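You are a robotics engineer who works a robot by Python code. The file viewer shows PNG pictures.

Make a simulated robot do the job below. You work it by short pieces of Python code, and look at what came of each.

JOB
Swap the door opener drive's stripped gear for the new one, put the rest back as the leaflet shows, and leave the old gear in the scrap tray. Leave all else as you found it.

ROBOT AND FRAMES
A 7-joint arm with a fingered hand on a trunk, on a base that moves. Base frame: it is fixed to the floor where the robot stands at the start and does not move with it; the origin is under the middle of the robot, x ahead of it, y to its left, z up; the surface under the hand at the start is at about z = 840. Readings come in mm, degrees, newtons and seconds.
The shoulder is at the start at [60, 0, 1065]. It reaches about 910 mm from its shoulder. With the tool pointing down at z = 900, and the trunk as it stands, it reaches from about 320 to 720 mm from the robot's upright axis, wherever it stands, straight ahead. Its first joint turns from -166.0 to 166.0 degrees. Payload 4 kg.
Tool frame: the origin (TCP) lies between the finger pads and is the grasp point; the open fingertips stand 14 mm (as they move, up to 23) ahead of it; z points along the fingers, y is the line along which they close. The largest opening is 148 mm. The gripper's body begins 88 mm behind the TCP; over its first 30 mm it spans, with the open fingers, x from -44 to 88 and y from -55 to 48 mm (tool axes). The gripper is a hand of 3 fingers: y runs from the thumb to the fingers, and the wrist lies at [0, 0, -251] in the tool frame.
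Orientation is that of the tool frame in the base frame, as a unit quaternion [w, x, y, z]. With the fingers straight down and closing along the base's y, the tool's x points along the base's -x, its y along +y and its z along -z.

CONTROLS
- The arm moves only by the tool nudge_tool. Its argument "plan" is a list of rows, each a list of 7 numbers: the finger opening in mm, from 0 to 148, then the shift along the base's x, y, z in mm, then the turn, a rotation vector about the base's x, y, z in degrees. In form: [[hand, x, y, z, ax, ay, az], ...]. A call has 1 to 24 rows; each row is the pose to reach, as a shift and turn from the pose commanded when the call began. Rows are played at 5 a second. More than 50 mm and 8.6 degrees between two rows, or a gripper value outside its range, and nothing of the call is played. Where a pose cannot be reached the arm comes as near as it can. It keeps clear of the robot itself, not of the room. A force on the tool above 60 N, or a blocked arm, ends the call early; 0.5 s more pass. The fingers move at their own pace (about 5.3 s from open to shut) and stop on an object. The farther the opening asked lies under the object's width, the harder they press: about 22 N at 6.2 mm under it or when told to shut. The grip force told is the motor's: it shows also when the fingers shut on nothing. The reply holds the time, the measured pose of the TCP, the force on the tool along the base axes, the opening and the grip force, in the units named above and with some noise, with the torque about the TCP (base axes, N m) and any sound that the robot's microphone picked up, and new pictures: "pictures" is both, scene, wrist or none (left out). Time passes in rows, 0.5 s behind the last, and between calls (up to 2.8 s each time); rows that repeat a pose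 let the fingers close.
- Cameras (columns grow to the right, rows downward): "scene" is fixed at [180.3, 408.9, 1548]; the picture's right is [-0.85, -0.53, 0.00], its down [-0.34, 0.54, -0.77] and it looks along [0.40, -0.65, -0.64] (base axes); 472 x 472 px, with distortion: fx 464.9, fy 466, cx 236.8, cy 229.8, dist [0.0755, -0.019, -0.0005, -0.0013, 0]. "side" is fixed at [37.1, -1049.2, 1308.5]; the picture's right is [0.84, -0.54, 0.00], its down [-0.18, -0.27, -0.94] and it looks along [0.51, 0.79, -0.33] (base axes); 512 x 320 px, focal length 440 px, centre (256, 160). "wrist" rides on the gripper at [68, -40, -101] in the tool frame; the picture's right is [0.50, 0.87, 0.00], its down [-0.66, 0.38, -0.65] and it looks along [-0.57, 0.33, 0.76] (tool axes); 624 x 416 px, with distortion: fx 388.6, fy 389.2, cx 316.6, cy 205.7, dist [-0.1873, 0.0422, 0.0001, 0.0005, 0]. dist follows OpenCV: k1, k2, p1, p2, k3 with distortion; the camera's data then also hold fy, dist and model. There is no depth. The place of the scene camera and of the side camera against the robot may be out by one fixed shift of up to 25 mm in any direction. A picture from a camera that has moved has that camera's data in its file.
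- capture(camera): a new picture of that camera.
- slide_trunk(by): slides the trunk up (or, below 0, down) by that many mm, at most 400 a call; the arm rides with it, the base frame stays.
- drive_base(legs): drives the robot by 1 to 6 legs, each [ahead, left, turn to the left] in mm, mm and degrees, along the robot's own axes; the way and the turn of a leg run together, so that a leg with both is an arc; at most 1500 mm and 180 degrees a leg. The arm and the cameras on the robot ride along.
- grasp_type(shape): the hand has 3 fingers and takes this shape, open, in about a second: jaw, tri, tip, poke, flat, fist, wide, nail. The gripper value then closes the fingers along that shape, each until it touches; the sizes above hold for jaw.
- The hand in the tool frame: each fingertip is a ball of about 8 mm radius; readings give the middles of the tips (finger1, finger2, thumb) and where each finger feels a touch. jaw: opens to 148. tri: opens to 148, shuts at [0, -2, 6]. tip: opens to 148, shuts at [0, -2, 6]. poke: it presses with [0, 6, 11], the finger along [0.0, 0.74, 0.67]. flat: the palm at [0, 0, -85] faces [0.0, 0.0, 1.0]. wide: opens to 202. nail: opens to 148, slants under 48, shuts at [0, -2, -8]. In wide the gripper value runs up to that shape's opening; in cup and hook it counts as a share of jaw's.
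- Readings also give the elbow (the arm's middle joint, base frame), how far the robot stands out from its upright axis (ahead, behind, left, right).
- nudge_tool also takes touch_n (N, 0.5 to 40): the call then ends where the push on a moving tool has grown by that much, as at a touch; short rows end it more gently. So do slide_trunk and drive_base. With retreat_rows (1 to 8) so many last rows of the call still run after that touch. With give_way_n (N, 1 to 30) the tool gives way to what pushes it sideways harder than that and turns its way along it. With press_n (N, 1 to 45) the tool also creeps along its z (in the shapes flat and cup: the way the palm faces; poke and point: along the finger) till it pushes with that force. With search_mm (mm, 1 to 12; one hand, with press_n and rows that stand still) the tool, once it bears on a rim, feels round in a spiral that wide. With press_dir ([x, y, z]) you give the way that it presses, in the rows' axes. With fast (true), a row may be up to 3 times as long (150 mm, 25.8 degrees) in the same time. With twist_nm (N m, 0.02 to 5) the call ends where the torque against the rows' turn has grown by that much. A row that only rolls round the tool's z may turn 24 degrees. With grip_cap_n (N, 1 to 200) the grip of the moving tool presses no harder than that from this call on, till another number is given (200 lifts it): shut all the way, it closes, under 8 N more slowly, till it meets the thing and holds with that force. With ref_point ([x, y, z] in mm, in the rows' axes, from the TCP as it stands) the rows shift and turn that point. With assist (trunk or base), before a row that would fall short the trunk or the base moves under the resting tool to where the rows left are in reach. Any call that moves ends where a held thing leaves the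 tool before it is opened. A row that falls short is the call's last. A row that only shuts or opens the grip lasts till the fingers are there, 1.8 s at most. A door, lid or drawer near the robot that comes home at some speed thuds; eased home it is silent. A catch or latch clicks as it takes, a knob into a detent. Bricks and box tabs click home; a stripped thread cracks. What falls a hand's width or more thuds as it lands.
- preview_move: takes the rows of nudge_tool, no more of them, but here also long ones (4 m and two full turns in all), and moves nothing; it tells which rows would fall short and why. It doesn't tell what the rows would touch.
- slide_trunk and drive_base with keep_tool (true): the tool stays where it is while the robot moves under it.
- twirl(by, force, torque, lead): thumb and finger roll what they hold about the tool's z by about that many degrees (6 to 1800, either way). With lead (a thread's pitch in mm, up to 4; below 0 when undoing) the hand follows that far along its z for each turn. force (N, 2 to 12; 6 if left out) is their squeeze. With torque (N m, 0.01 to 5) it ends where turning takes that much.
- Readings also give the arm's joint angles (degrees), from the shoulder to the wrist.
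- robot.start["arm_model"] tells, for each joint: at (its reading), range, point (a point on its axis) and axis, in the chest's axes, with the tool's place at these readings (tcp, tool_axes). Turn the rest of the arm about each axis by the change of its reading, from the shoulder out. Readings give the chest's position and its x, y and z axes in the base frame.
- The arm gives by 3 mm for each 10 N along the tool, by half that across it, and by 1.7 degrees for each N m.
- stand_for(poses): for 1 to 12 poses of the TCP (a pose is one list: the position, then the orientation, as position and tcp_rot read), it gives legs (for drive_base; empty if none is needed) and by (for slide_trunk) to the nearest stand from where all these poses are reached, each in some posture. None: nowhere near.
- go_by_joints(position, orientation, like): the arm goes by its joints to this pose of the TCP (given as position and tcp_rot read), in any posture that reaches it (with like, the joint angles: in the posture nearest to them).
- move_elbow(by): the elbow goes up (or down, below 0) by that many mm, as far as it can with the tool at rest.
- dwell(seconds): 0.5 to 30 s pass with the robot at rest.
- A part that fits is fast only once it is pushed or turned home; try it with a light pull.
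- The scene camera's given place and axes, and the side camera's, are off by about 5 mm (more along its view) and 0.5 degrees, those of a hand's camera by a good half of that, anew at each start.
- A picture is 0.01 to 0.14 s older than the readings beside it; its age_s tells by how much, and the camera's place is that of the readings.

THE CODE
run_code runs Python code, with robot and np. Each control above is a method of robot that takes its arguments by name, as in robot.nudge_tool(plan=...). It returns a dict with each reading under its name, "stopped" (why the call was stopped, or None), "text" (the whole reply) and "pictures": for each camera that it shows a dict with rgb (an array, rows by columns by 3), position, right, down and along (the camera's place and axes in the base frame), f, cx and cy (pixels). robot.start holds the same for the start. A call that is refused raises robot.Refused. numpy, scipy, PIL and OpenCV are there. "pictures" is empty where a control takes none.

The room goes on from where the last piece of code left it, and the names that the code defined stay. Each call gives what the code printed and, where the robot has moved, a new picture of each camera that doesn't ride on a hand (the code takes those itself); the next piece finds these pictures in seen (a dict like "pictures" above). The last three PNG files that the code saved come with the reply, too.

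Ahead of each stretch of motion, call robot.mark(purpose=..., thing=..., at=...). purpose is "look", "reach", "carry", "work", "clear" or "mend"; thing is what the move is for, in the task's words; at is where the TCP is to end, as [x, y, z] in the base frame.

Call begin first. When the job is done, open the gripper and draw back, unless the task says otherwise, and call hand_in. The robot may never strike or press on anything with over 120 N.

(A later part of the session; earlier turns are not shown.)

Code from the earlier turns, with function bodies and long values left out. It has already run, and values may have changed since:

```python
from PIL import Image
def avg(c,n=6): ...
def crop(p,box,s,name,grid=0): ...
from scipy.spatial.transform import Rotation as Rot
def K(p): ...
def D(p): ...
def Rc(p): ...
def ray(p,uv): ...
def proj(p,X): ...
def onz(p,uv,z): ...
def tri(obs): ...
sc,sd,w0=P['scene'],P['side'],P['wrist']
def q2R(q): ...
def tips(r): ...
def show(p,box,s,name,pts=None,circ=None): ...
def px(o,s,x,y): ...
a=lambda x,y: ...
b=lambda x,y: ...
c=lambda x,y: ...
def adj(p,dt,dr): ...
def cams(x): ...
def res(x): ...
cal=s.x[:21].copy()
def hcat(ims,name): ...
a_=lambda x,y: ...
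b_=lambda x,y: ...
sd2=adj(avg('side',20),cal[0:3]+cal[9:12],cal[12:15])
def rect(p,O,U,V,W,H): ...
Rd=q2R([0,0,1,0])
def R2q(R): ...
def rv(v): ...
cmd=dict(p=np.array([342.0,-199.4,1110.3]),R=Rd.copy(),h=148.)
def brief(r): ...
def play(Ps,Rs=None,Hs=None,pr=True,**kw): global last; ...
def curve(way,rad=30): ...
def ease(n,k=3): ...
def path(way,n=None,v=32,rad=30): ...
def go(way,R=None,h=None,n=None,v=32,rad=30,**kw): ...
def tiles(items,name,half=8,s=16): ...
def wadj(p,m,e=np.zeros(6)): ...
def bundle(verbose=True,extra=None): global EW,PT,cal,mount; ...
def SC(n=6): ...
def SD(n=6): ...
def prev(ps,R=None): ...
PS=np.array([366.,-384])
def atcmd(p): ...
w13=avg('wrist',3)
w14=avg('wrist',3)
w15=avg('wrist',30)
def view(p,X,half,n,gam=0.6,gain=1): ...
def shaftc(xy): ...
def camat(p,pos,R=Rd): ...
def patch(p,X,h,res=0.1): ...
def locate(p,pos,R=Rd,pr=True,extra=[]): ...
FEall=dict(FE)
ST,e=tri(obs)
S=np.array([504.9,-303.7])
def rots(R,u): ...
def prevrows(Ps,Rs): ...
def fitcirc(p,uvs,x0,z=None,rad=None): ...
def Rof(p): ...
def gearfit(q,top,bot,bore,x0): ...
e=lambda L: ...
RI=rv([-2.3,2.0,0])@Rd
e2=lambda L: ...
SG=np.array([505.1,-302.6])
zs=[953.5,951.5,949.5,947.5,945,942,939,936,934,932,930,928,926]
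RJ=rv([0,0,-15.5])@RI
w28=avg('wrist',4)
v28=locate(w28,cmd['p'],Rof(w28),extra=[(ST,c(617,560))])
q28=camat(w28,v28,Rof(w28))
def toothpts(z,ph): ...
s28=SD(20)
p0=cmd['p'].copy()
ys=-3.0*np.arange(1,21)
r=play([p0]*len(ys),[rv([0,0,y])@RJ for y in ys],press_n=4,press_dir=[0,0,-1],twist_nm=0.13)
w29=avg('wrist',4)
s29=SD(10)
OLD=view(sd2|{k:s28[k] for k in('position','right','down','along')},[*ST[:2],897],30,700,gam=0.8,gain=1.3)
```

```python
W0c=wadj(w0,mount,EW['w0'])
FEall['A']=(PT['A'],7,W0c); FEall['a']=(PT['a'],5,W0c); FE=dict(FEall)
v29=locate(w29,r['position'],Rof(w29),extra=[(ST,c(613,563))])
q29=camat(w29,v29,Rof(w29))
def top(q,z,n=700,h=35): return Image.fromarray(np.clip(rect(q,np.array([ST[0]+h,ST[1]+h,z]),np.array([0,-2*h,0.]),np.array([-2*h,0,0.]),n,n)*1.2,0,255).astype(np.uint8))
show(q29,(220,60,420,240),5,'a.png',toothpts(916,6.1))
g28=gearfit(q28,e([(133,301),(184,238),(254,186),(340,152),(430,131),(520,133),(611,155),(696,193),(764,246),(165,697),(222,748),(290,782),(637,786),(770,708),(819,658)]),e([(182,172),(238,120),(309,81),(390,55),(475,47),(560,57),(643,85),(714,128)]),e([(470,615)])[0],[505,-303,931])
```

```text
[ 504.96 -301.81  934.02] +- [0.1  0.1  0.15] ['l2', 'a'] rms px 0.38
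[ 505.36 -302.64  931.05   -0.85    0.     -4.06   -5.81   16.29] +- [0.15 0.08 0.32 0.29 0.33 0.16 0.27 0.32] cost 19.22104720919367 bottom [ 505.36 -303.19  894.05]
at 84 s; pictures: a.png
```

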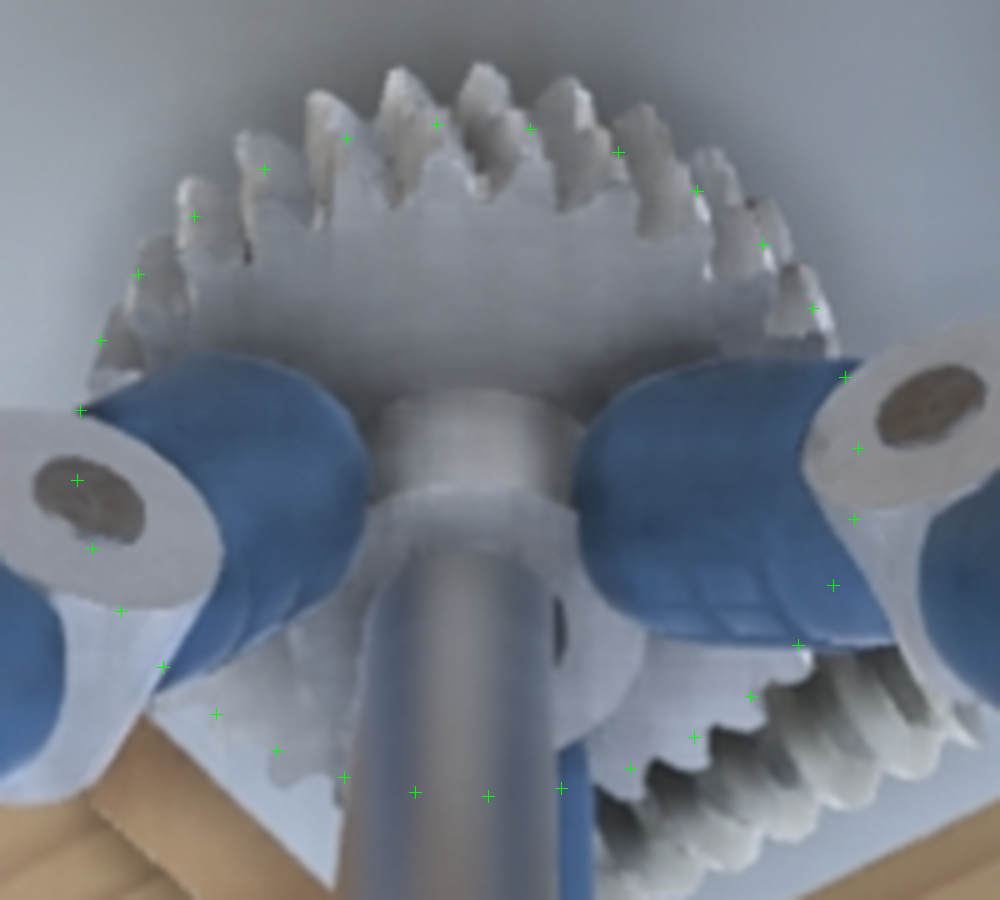

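```python
yaw=-60.; cmd['R']=rv([0,0,yaw])@RJ; cmd['p']=v29.copy(); p0=cmd['p']+[0.3,-0.8,0]
def turn(steps,press=7,tw=0.15):
    global yaw
    ys=yaw+np.cumsum(steps); pp=np.r_[p0[:2],cmd['p'][2]]
    r=play([pp]*len(ys),[rv([0,0,y])@RJ for y in ys],press_n=press,press_dir=[0,0,-1],twist_nm=tw)
    yaw=ys[-1] if not r['stopped'] else ys[0]+np.degrees(Rot.from_matrix(q2R(r['tcp_rot'])@(rv([0,0,ys[0]])@RJ).T).as_rotvec()[2])
    cmd['R']=rv([0,0,yaw])@RJ; cmd['p'][:2]=p0[:2]; print('yaw',yaw); return r
r=turn([-3.6]*24)
w30=avg('wrist',4)
show(camat(w30,r['position'],Rof(w30)),(0,0,624,416),2,'a.png',toothpts(916,6.1))
hcat([OLD,view(SD(10),[*ST[:2],897],30,700,gam=0.8,gain=1.3)],'b.png')
```

```text
stopped: None cmd [ 504.3 -304.8  932.8]
t: 89.2
position: [504.3, -304.8, 932.8]
tcp_rot: [-0.017, 0.987, 0.159, 0.013]
wrist_force: [-0.9, -2.8, 7.6]
moment: [-0.09, 0.03, 0.04]
opening: 27.2
finger_force: 21.6
fingertips: [[13.9, 8.2, 3.8], [-14.0, 8.3, 3.2], [0.7, -17.2, 4.0]]
touch: [[9.9, 5.2, 3.5], [-10.1, 7.5, 5.1], [-1.2, -11.4, 2.7]]
joint angles: [-11.3, 43.2, -64.3, 100.8, 45.1, 66.3, 3.8]
joints allow a turn about the tool's z of: [180.0, -260.0]
chest position: [54.1, -59.8, 1062.5]
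yaw -146.39999999999998
view azimuth 58.607773268456974 elev -24.47384062715431
at 89 s; pictures: scene, side, a.png, b.png
```

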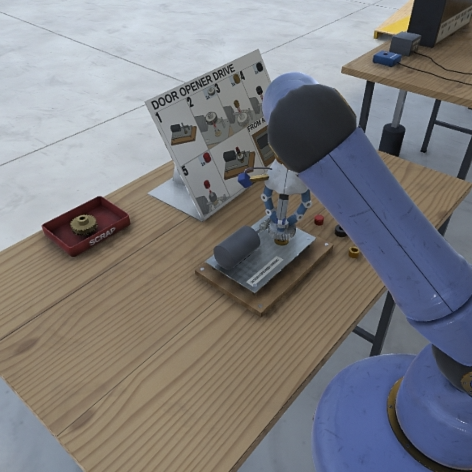

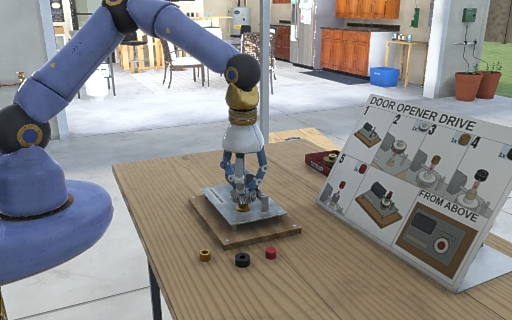

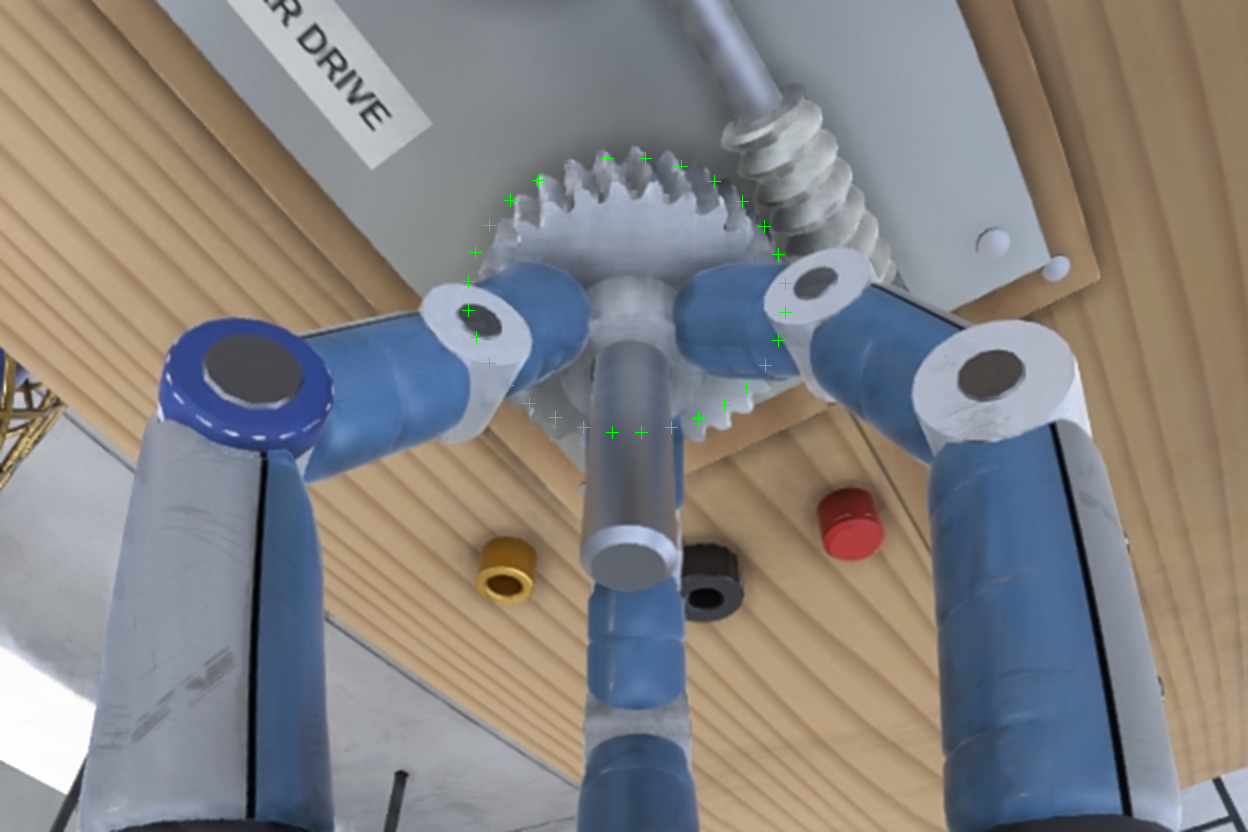

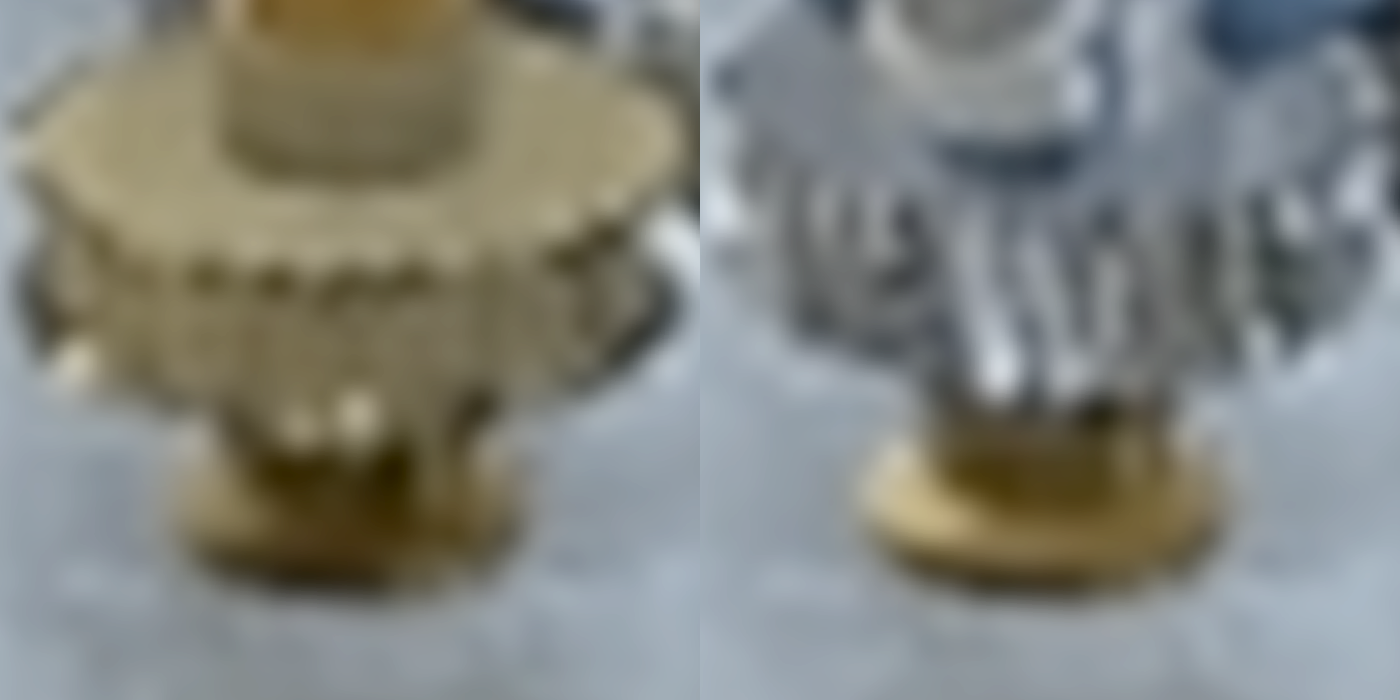

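```python
p0=p0+[-0.2,-0.6,0]
r=turn([-2.]*24)
w31=avg('wrist',4)
show(camat(w31,r['position'],Rof(w31)),(0,0,624,416),2,'a.png',toothpts(916,6.1))
hcat([OLD,view(SD(10),[*ST[:2],897],30,700,gam=0.8,gain=1.3)],'b.png')
```

```text
stopped: None cmd [ 504.1 -304.   929.1]
t: 94.4
position: [504.1, -304.0, 929.1]
tcp_rot: [-0.014, 0.966, -0.257, 0.022]
wrist_force: [-1.7, 0.0, 5.1]
moment: [-0.07, 0.06, 0.13]
opening: 27.3
finger_force: 22.0
fingertips: [[15.0, 6.7, 3.7], [-12.8, 11.1, 3.4], [0.7, -17.2, 4.0]]
touch: [[10.6, 4.6, 2.7], [-8.7, 6.1, 4.9], [0.4, -11.8, 3.5]]
joint angles: [-15.8, 47.8, -71.7, 103.6, 52.8, 67.4, 46.2]
joints allow a turn about the tool's z of: [140.0, -310.0]
chest position: [54.1, -59.9, 1062.5]
yaw -194.39999999999998
view azimuth 58.607773268456974 elev -24.47384062715431
at 94 s; pictures: scene, side, a.png, b.png
```

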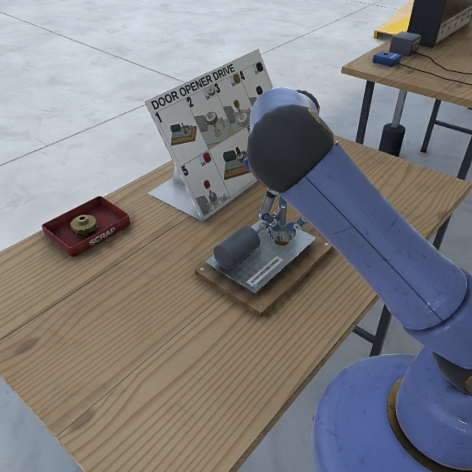

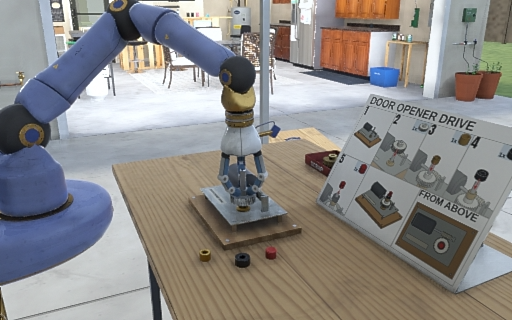

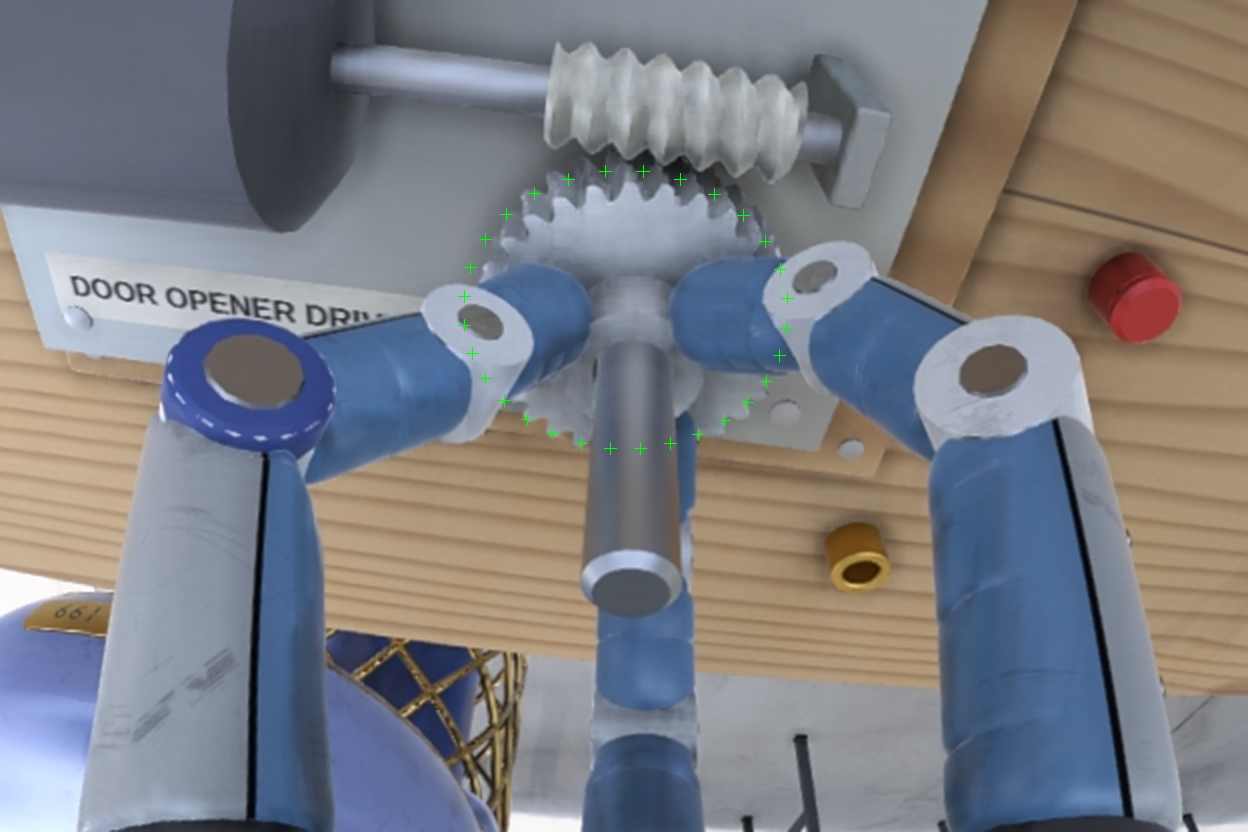

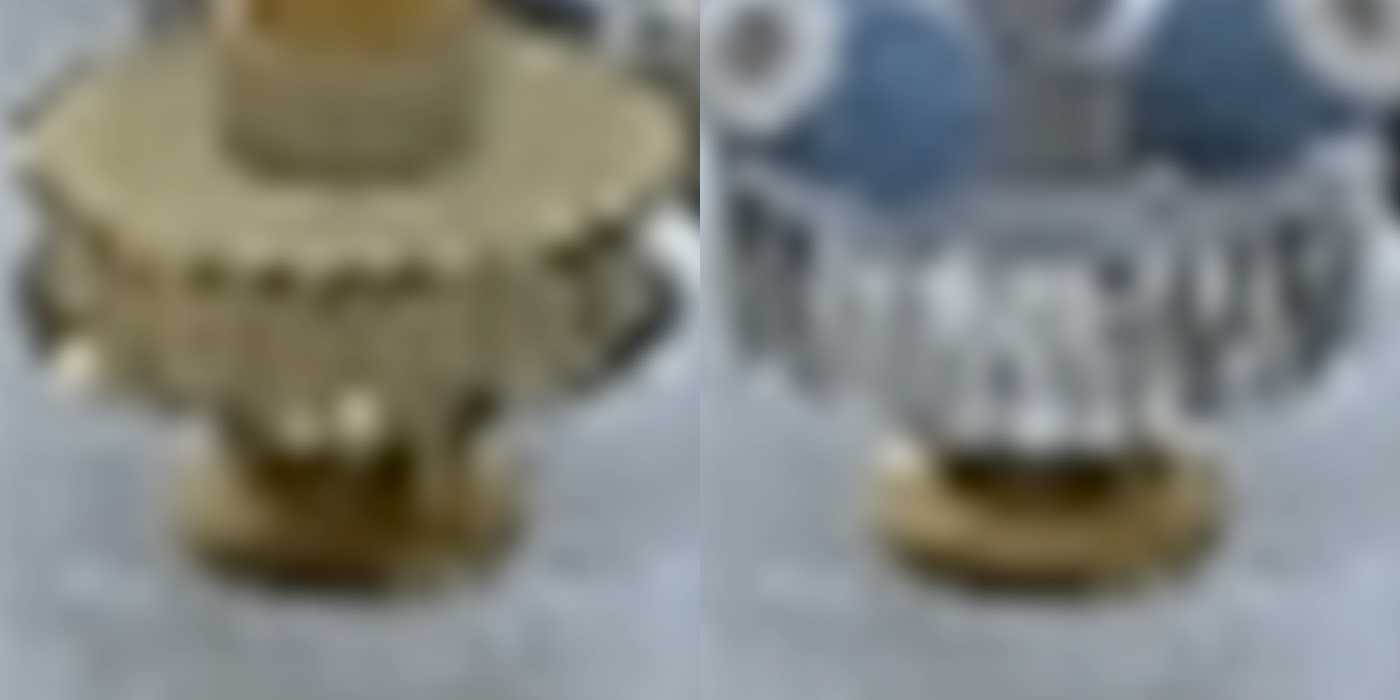

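```python
cmd['p']=np.array([504.5,-303.6,928.5]); pa=cmd['p'].copy()
robot.mark(purpose='clear',thing='new gear',at=[504.5,-303.6,1000])
Y=yaw-15.5; tl=np.array([-2.3,2.0,0])
zs=[1,2,3.5,10,24,42,60,74]; ys=[3,5,7,13,21,29,37,45]; fr=[1,1,1,.8,.6,.4,.2,0]
r=play([pa+[0,0,z] for z in zs],[rv([0,0,Y+y])@rv(tl*f)@Rd for y,f in zip(ys,fr)],[26,33,39,40,40,40,40,40])
w32=avg('wrist',4); r32=r; s32=SD(10)
robot.mark(purpose='reach',thing='brass spacer',at=[*PS,854])
Ps,u=path([[495,-309,1018],[*PS,975],[*PS,878]],n=23,rad=70)
uu=ease(23,2); Rs=[rv([0,0,(Y+45)*(1-t)])@Rd for t in uu]; print(np.diff(uu).max()*(Y+45))
if prevrows(Ps,Rs):
    r=play(Ps,Rs,38)
    w33=avg('wrist',4)
    show(camat(w33,cmd['p'],Rof(w33)),(200,60,430,290),4,'a.png',[PT['A']],[(*PS,856.5,11)])
show(camat(w32,r32['position'],Rof(w32)),(150,0,480,250),3.5,'c.png',toothpts(916,6.1))
hcat([OLD,view(SD(10),[*ST[:2],897],30,700,gam=0.8,gain=1.3)],'b.png')
```

```text
stopped: None cmd [ 504.5 -303.6 1002.5]
t: 96.5
position: [504.2, -304.2, 997.7]
tcp_rot: [-0.001, 0.991, 0.131, -0.002]
wrist_force: [0.0, -0.7, -0.4]
moment: [-0.01, 0.0, -0.02]
opening: 39.0
finger_force: 0.0
fingertips: [[23.8, 14.5, 5.8], [-23.8, 13.4, 5.6], [0.0, -28.2, 5.9]]
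joint angles: [-15.2, 38.3, -68.9, 95.8, 37.3, 72.6, 13.5]
joints allow a turn about the tool's z of: [180.0, -210.0]
chest position: [55.2, -60.6, 1062.3]
-7.778301886792469
every row is in reach
fingertips at the last pose, as now bent (base frame): [[342.0, -371.0, 869.0], [390.0, -371.0, 869.0], [366.0, -413.0, 869.0]]
stopped: None cmd [ 366. -384.  878.]
t: 101.5
position: [365.0, -383.5, 875.0]
tcp_rot: [-0.003, -0.001, 1.0, 0.001]
wrist_force: [-0.6, 0.0, 0.2]
moment: [-0.02, -0.05, 0.06]
opening: 38.2
finger_force: 0.1
fingertips: [[23.8, 14.5, 5.8], [-23.8, 13.4, 5.6], [0.3, -26.5, 6.7]]
joint angles: [28.2, 28.1, -28.7, 115.2, 19.6, 41.6, -159.0]
joints allow a turn about the tool's z of: [360.0, -80.0]
chest position: [54.9, -60.6, 1062.2]
view azimuth 58.607773268456974 elev -24.47384062715431
at 101 s; pictures: scene, side, a.png, c.png, b.png
```

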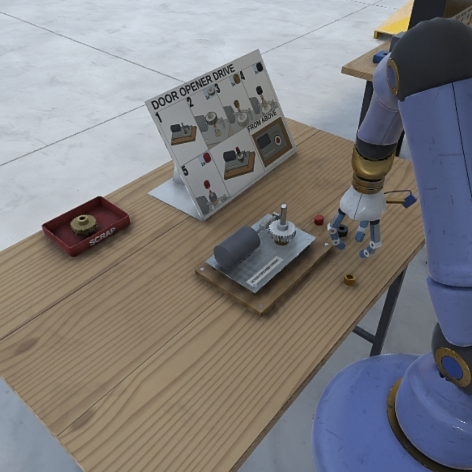

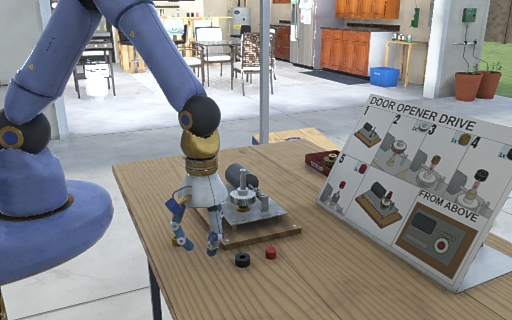

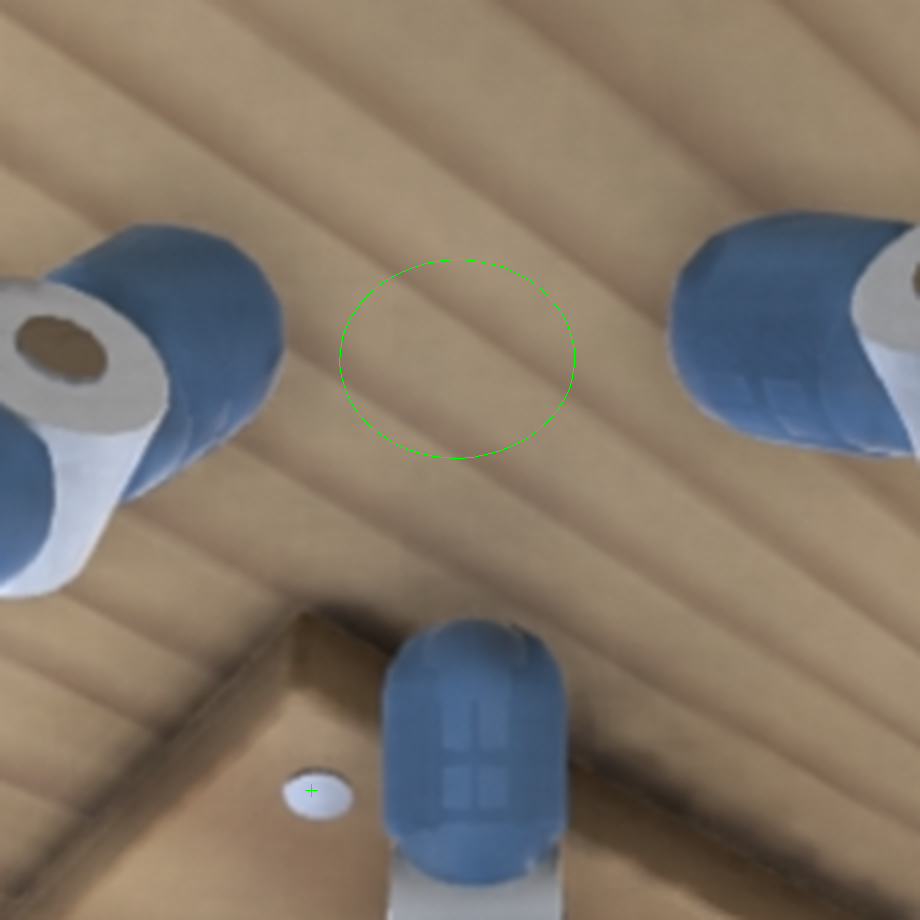

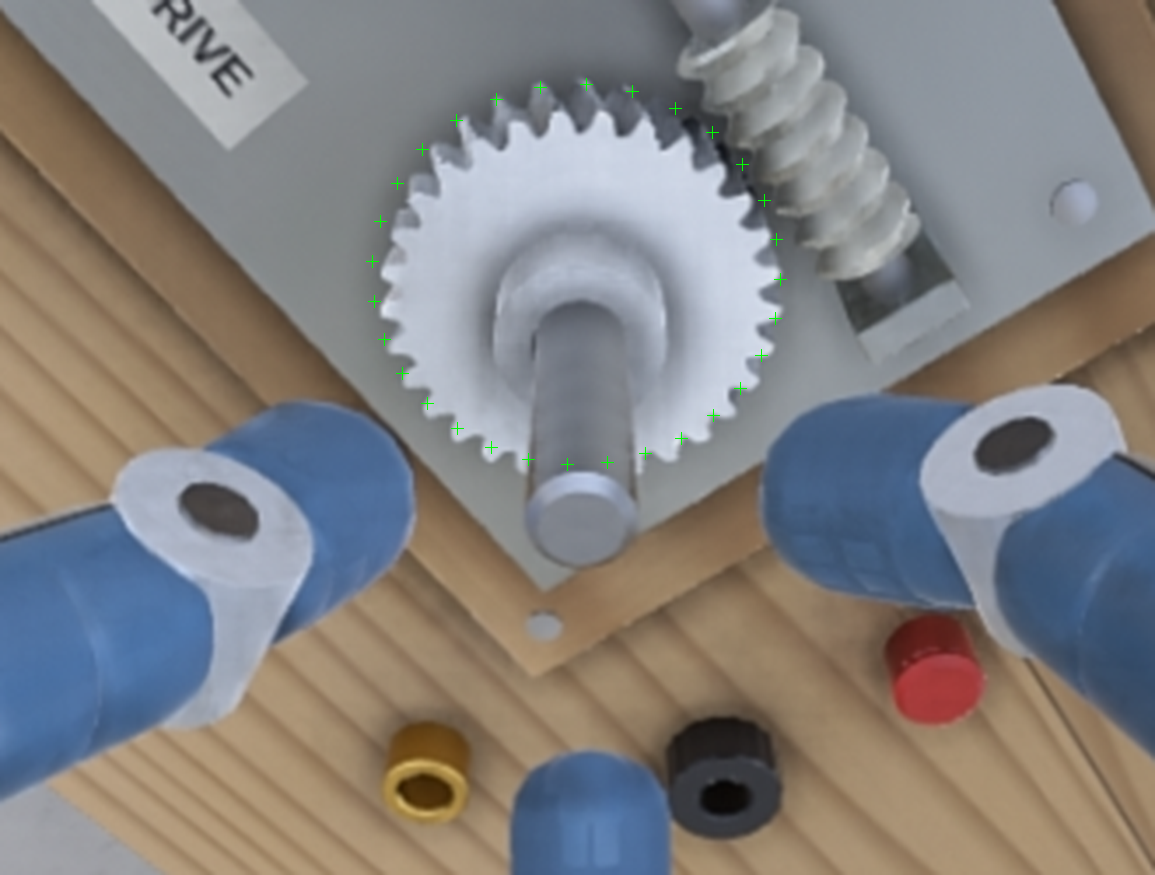

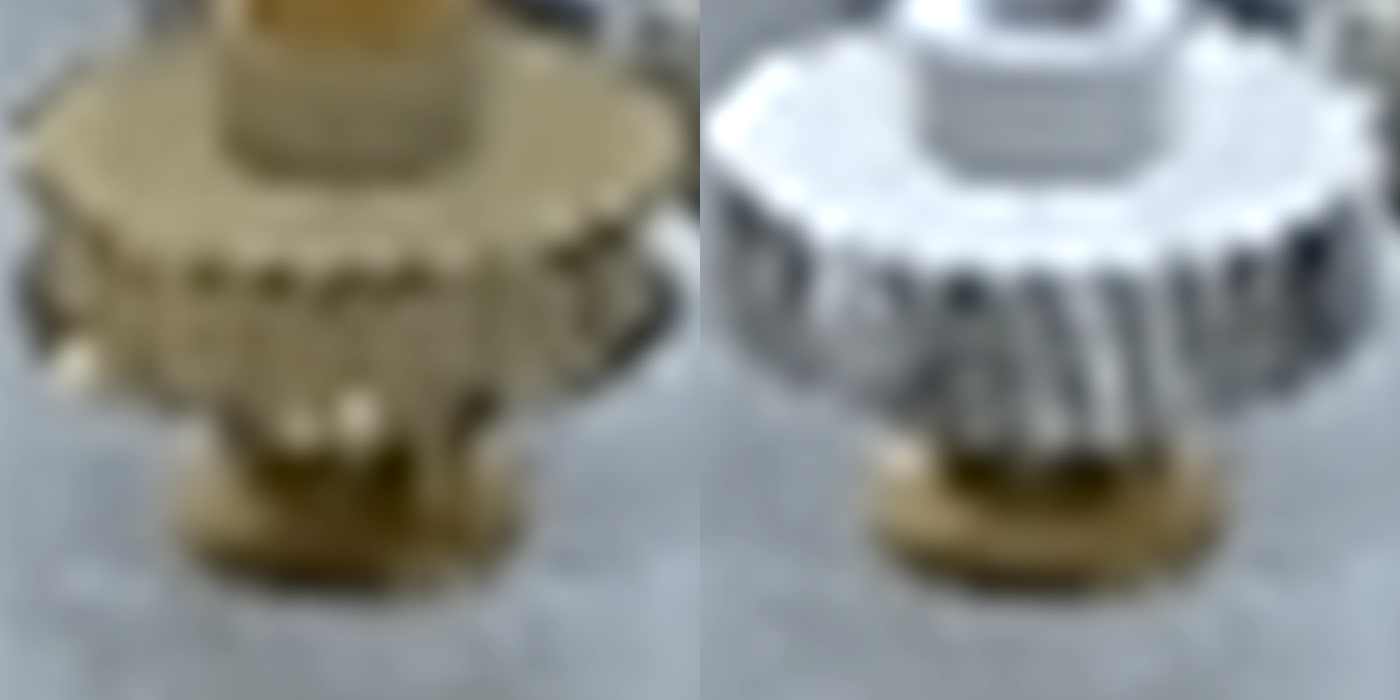

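```python
print(r['text'])
c33=SC(10); s33=SD(10); w33=avg('wrist',4)
print(onz(c33,(349,278),850))
show(w33,(0,0,624,416),2,'a.png')
hcat([show(c33,(300,200,400,300),7,None),show(s33,(160,200,290,290),6,None)],'b.png')
```

```text
t: 101.5
position: [365.0, -383.5, 875.0]
tcp_rot: [-0.003, -0.001, 1.0, 0.001]
wrist_force: [-0.6, 0.0, 0.2]
moment: [-0.02, -0.05, 0.06]
opening: 38.2
finger_force: 0.1
shape: jaw
fingertips: [[23.8, 14.5, 5.8], [-23.8, 13.4, 5.6], [0.3, -26.5, 6.7]]
joint angles: [28.2, 28.1, -28.7, 115.2, 19.6, 41.6, -159.0]
elbow: [270.9, -164.9, 1345.5]
joints allow a turn about the tool's z of: [360.0, -80.0]
trunk travel left (down, up): [-499.0, 91.0]
robot x, y, heading: [56.6, -61.9, 0.1]
stands out: [374.0, 334.0, 310.0, 391.0]
chest position: [54.9, -60.6, 1062.2]
chest axes: [[1.0, -0.0001, 0.0], [0.0001, 1.0, 0.0], [0.0, 0.0, 1.0]]
[ 345.01 -303.57  850.  ]
at 101 s; pictures: a.png, b.png
```

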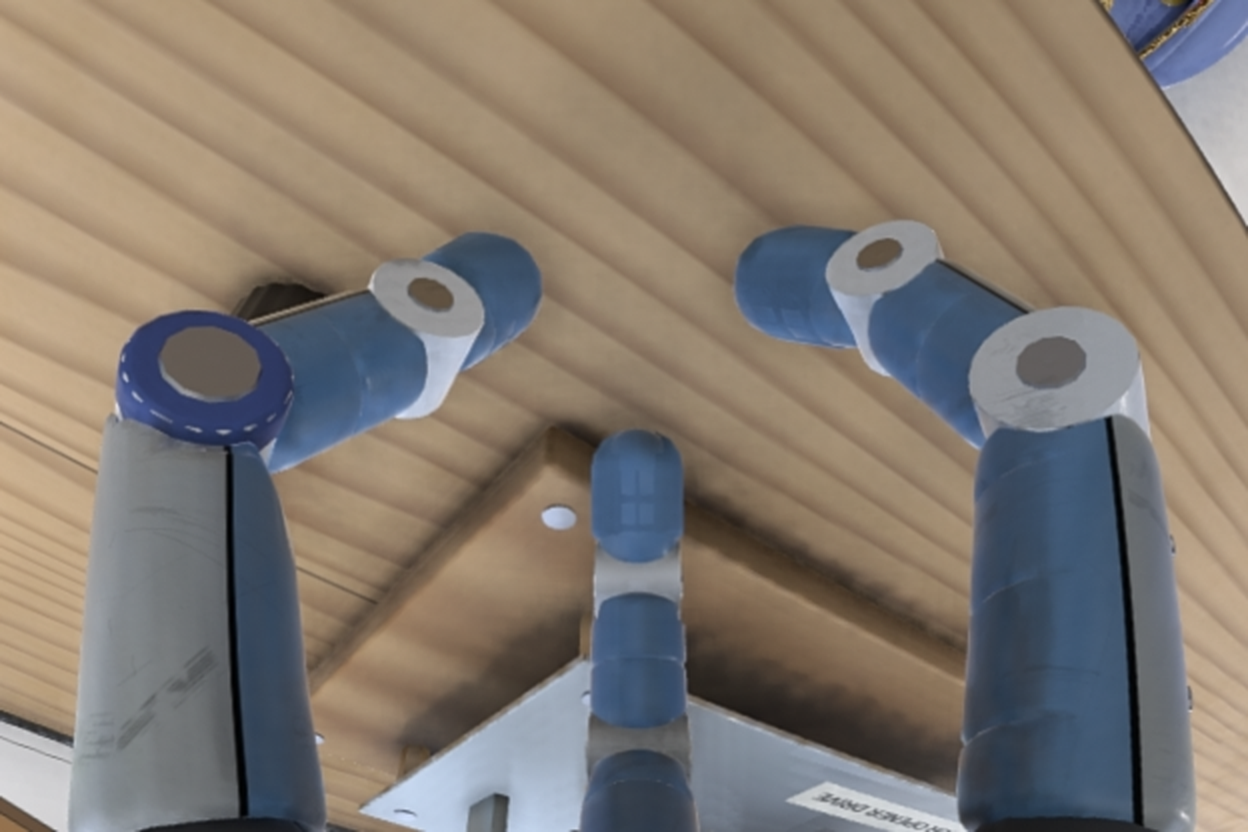

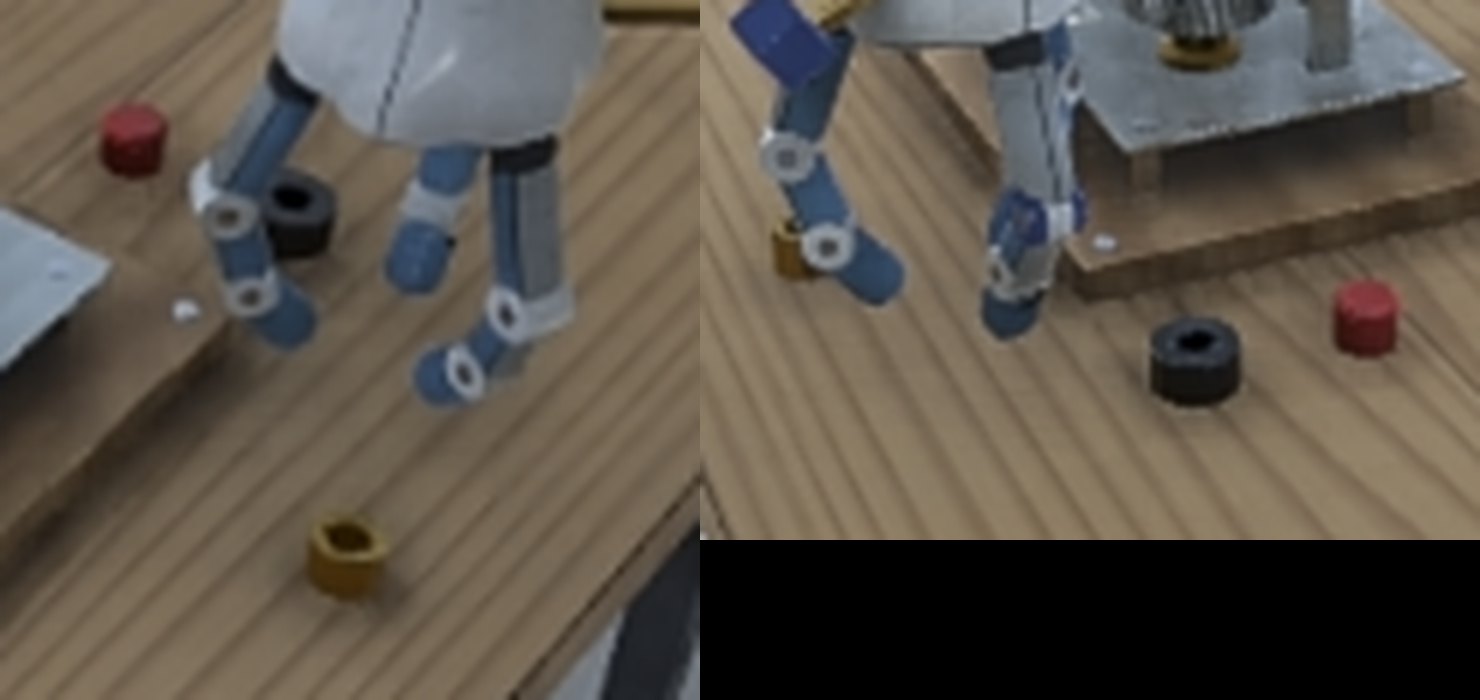

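```python
PS2=onz(c33,px((300,200),7,348,536),856.5)[:2]; print(PS2,'cap',onz(c33,px((300,200),7,134,124),857.5),'collar',onz(c33,px((300,200),7,291,199),857))
cmd['p']=np.array([365.3,-383.8,875.]); cmd['R']=Rd.copy()
robot.mark(purpose='mend',thing='brass spacer',at=[*PS2,877])
r=go([[363,-376,890],[*(PS2+[2,-8]),890],[*PS2,877]],n=9,rad=15)
w34=avg('wrist',4)
q34=camat(w34,cmd['p'],Rof(w34)); print(np.degrees(Rot.from_matrix(Rof(w34)@Rd.T).as_rotvec()))
show(q34,(0,0,624,416),2,'a.png',[PT[k] for k in('A','a','B','b','l1')])
hcat([show(q34,(270,95,370,195),7,None,None,[(*PS2,856.5,11),(*PS2,840,11)]),show(w15,(270,100,370,200),7,None)],'b.png')
```

```text
[ 345.12 -302.46] cap [ 478.27 -448.58  857.5 ] collar [ 418.06 -439.2   857.  ]
stopped: None cmd [ 345.12 -302.46  877.  ]
t: 103.7
position: [344.9, -303.2, 874.5]
tcp_rot: [-0.002, 0.0, 1.0, 0.001]
wrist_force: [-0.2, -0.2, 0.4]
moment: [0.0, 0.03, 0.0]
opening: 38.2
finger_force: 0.0
fingertips: [[23.8, 14.5, 5.8], [-23.8, 13.4, 5.6], [0.3, -26.5, 6.7]]
joint angles: [20.1, 18.1, -29.2, 130.7, 15.2, 34.6, -150.6]
joints allow a turn about the tool's z of: [360.0, -100.0]
chest position: [54.9, -60.6, 1062.2]
[ 0.16  0.31 -0.15]
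at 104 s; pictures: scene, side, a.png, b.png
```

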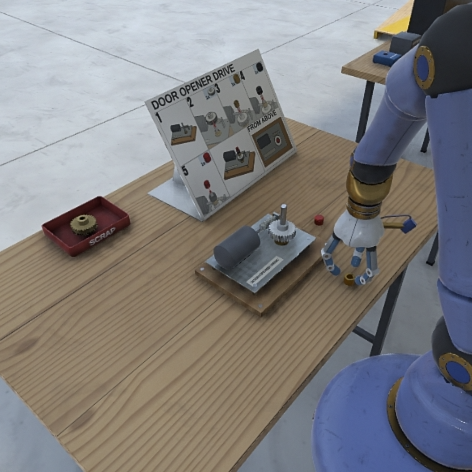

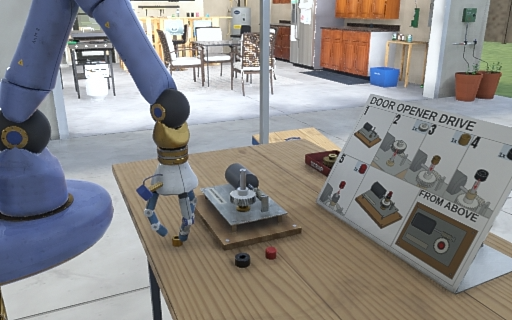

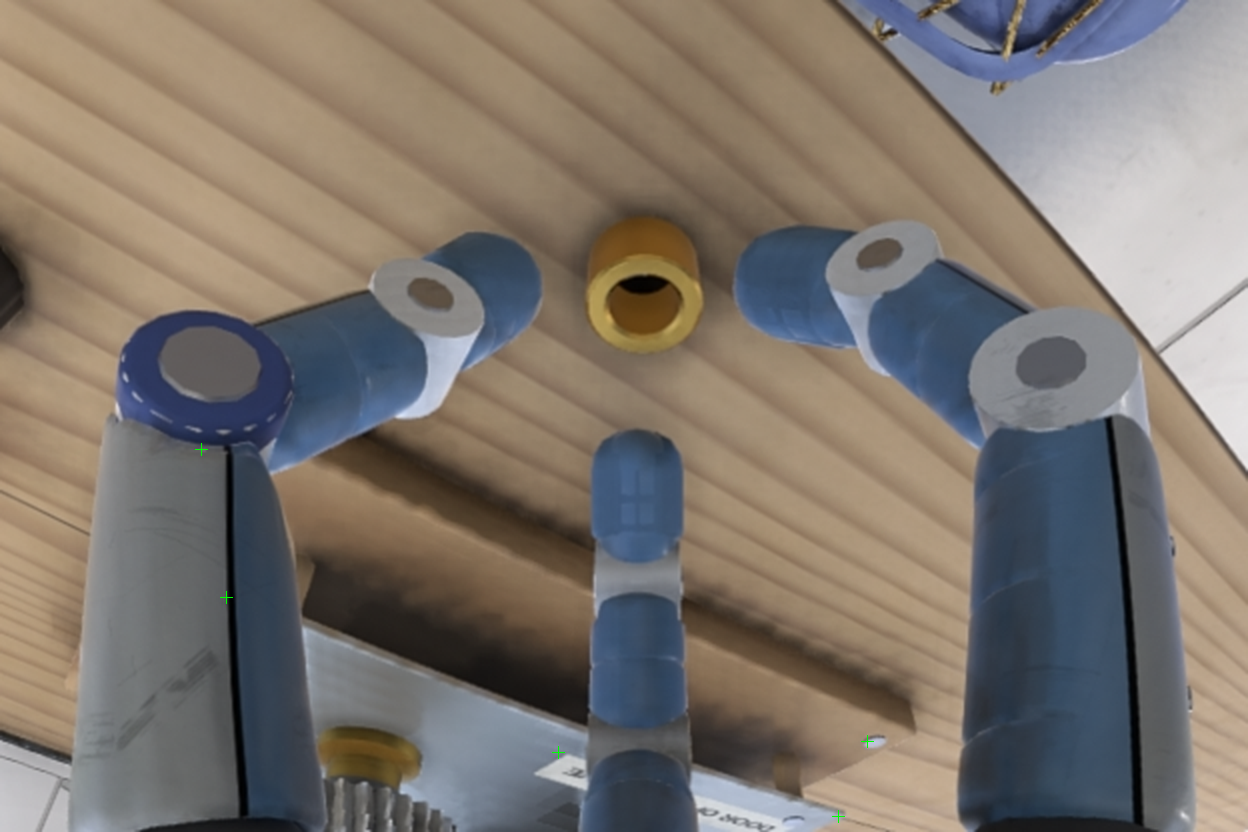

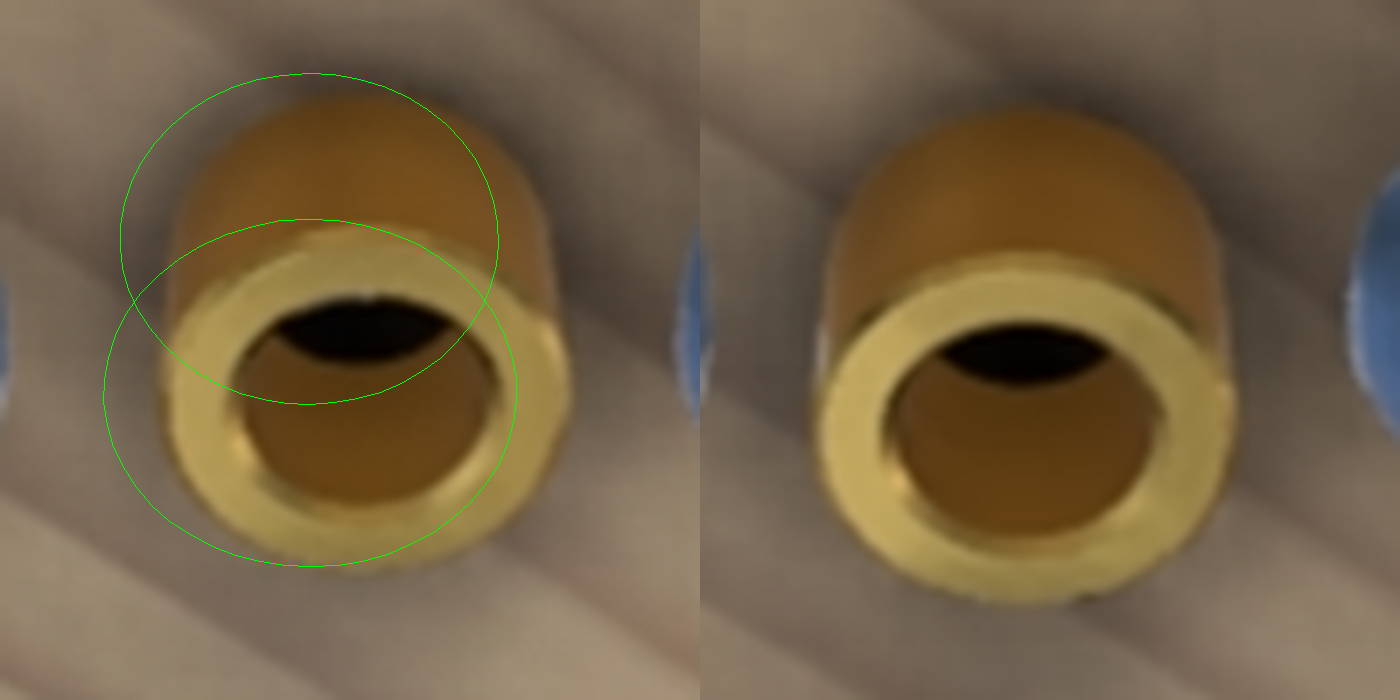

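```python
o15=onz(camat(w15,[0,0,869.7],Rof(w15)),px((270,100),7,327,432),856.3)
o34=onz(camat(w34,[0,0,875.3],Rof(w34)),px((270,95),7,365,402),856.3); print(o15,o34)
cmd['p'][2]=875.3
PS3=cmd['p'][:2]+o34[:2]-[0,0.5]
robot.mark(purpose='reach',thing='brass spacer',at=[*PS3,854.7])
r=play([[*PS3,z] for z in[873,868,861,856,855,854.8,854.7,854.7,854.7]],None,[38,38,36,32,28,24,19,14,14])
w35=avg('wrist',4)
hcat([show(w35,(260,110,380,230),6,None),show(w14,(260,110,380,230),6,None)],'a.png')
view(camat(w34,[*PS2,875.3],Rof(w34)),[*ST[:2],897],30,700,gam=0.8,gain=1.3).save('b.png')
```

```text
[ -0.85   0.36 856.3 ] [ -2.21   2.05 856.3 ]
stopped: None cmd [ 342.92 -300.91  854.7 ]
t: 105.8
position: [344.7, -299.9, 858.1]
tcp_rot: [-0.002, 0.0, 1.0, 0.001]
wrist_force: [-0.1, 0.6, -0.1]
mean force: [0.58, 0.03, -0.05]
moment: [0.0, -0.01, -0.03]
opening: 27.1
finger_force: 22.1
fingertips: [[12.6, 7.2, 3.0], [-13.2, 8.1, 3.1], [-0.4, -17.1, 4.0]]
touch: [[9.6, 4.1, 3.2], [-9.9, 4.5, 3.0], [-1.7, -12.5, 3.8]]
joint angles: [21.8, 20.6, -27.2, 131.8, 17.7, 31.2, -152.7]
joints allow a turn about the tool's z of: [360.0, -100.0]
chest position: [54.9, -60.6, 1062.2]
view azimuth 9.691644868271265 elev -18.98171314853744
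at 106 s; pictures: scene, side, a.png, b.png
```

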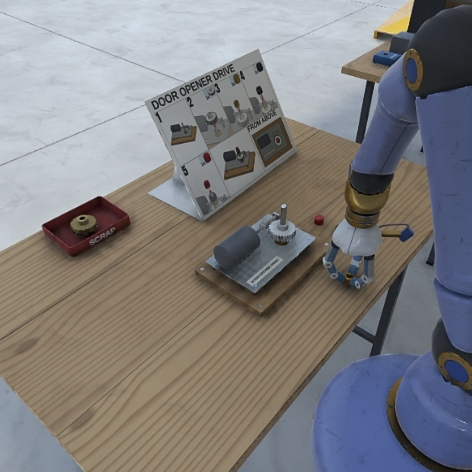

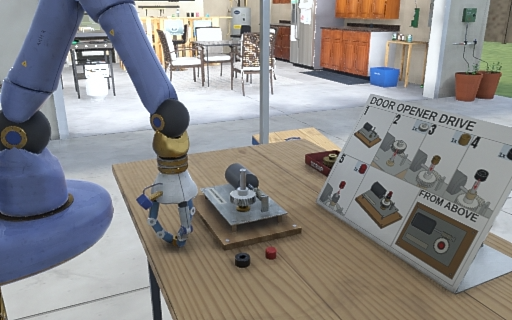

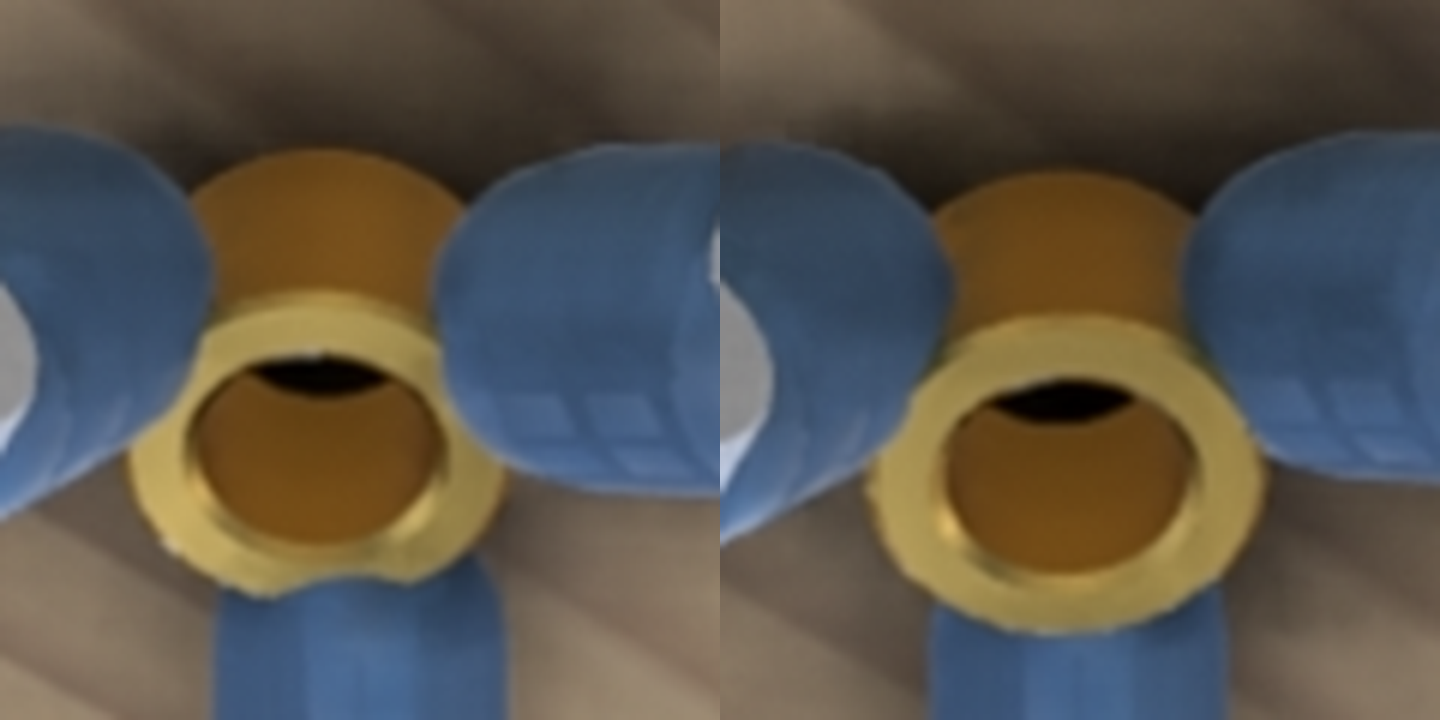

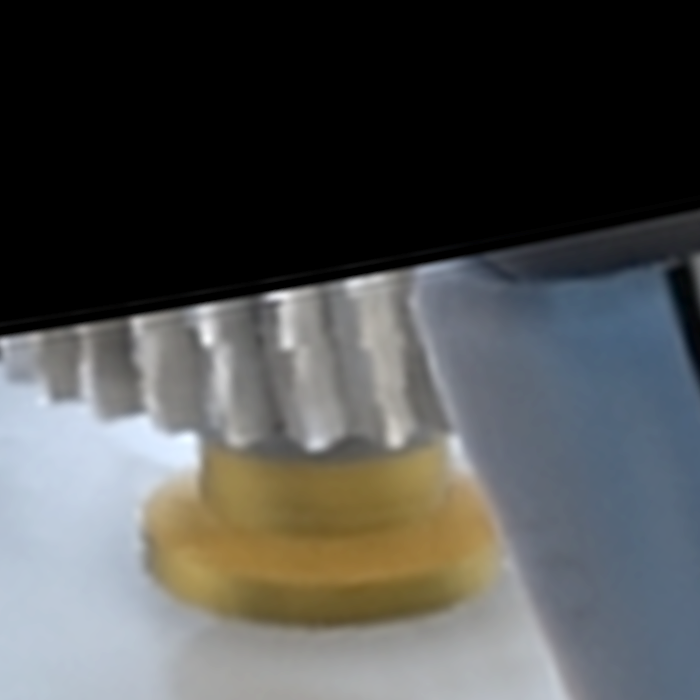

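```python
cmd['p']=np.array([344.3,-300.3,856.5])
robot.mark(purpose='carry',thing='brass spacer',at=[*S,944])
r=go([[346,-300.5,950],[480,-303,1025],[*S,1022],[*S,1002]],n=16,rad=50)
w36=avg('wrist',5); v36=locate(w36,cmd['p'],Rof(w36)); print(np.degrees(Rot.from_matrix(Rof(w36)@Rd.T).as_rotvec()))
hcat([show(w36,(270,115,370,225),7,None),show(w13,(270,115,370,225),7,None)],'a.png')
show(camat(w36,v36,Rof(w36)),(220,0,420,160),5,'b.png',toothpts(916,6.1))
```

```text
stopped: None cmd [ 504.9 -303.7 1002. ]
t: 109.4
position: [504.8, -305.6, 1001.4]
tcp_rot: [-0.001, 0.0, 1.0, 0.0]
wrist_force: [-0.6, 1.4, 0.1]
moment: [0.0, -0.01, 0.01]
opening: 26.7
finger_force: 21.9
fingertips: [[12.6, 7.2, 3.0], [-13.7, 6.9, 2.7], [0.2, -18.0, 3.9]]
touch: [[8.8, 3.0, 3.9], [-8.5, 4.1, 2.7], [-0.9, -12.3, 4.3]]
joint angles: [9.9, 23.4, -28.7, 95.4, 12.1, 64.5, -131.9]
joints allow a turn about the tool's z of: [340.0, -50.0]
chest position: [55.0, -60.6, 1062.7]
[ 505.71 -305.94 1001.6 ] +- [0.09 0.11 0.23] ['l1', 'l2', 'd', 'Dd', 'B', 'b', 'txt', 'txt2'] rms px 0.18
[ 0.03  0.2  -0.04]
at 109 s; pictures: scene, side, a.png, b.png
```

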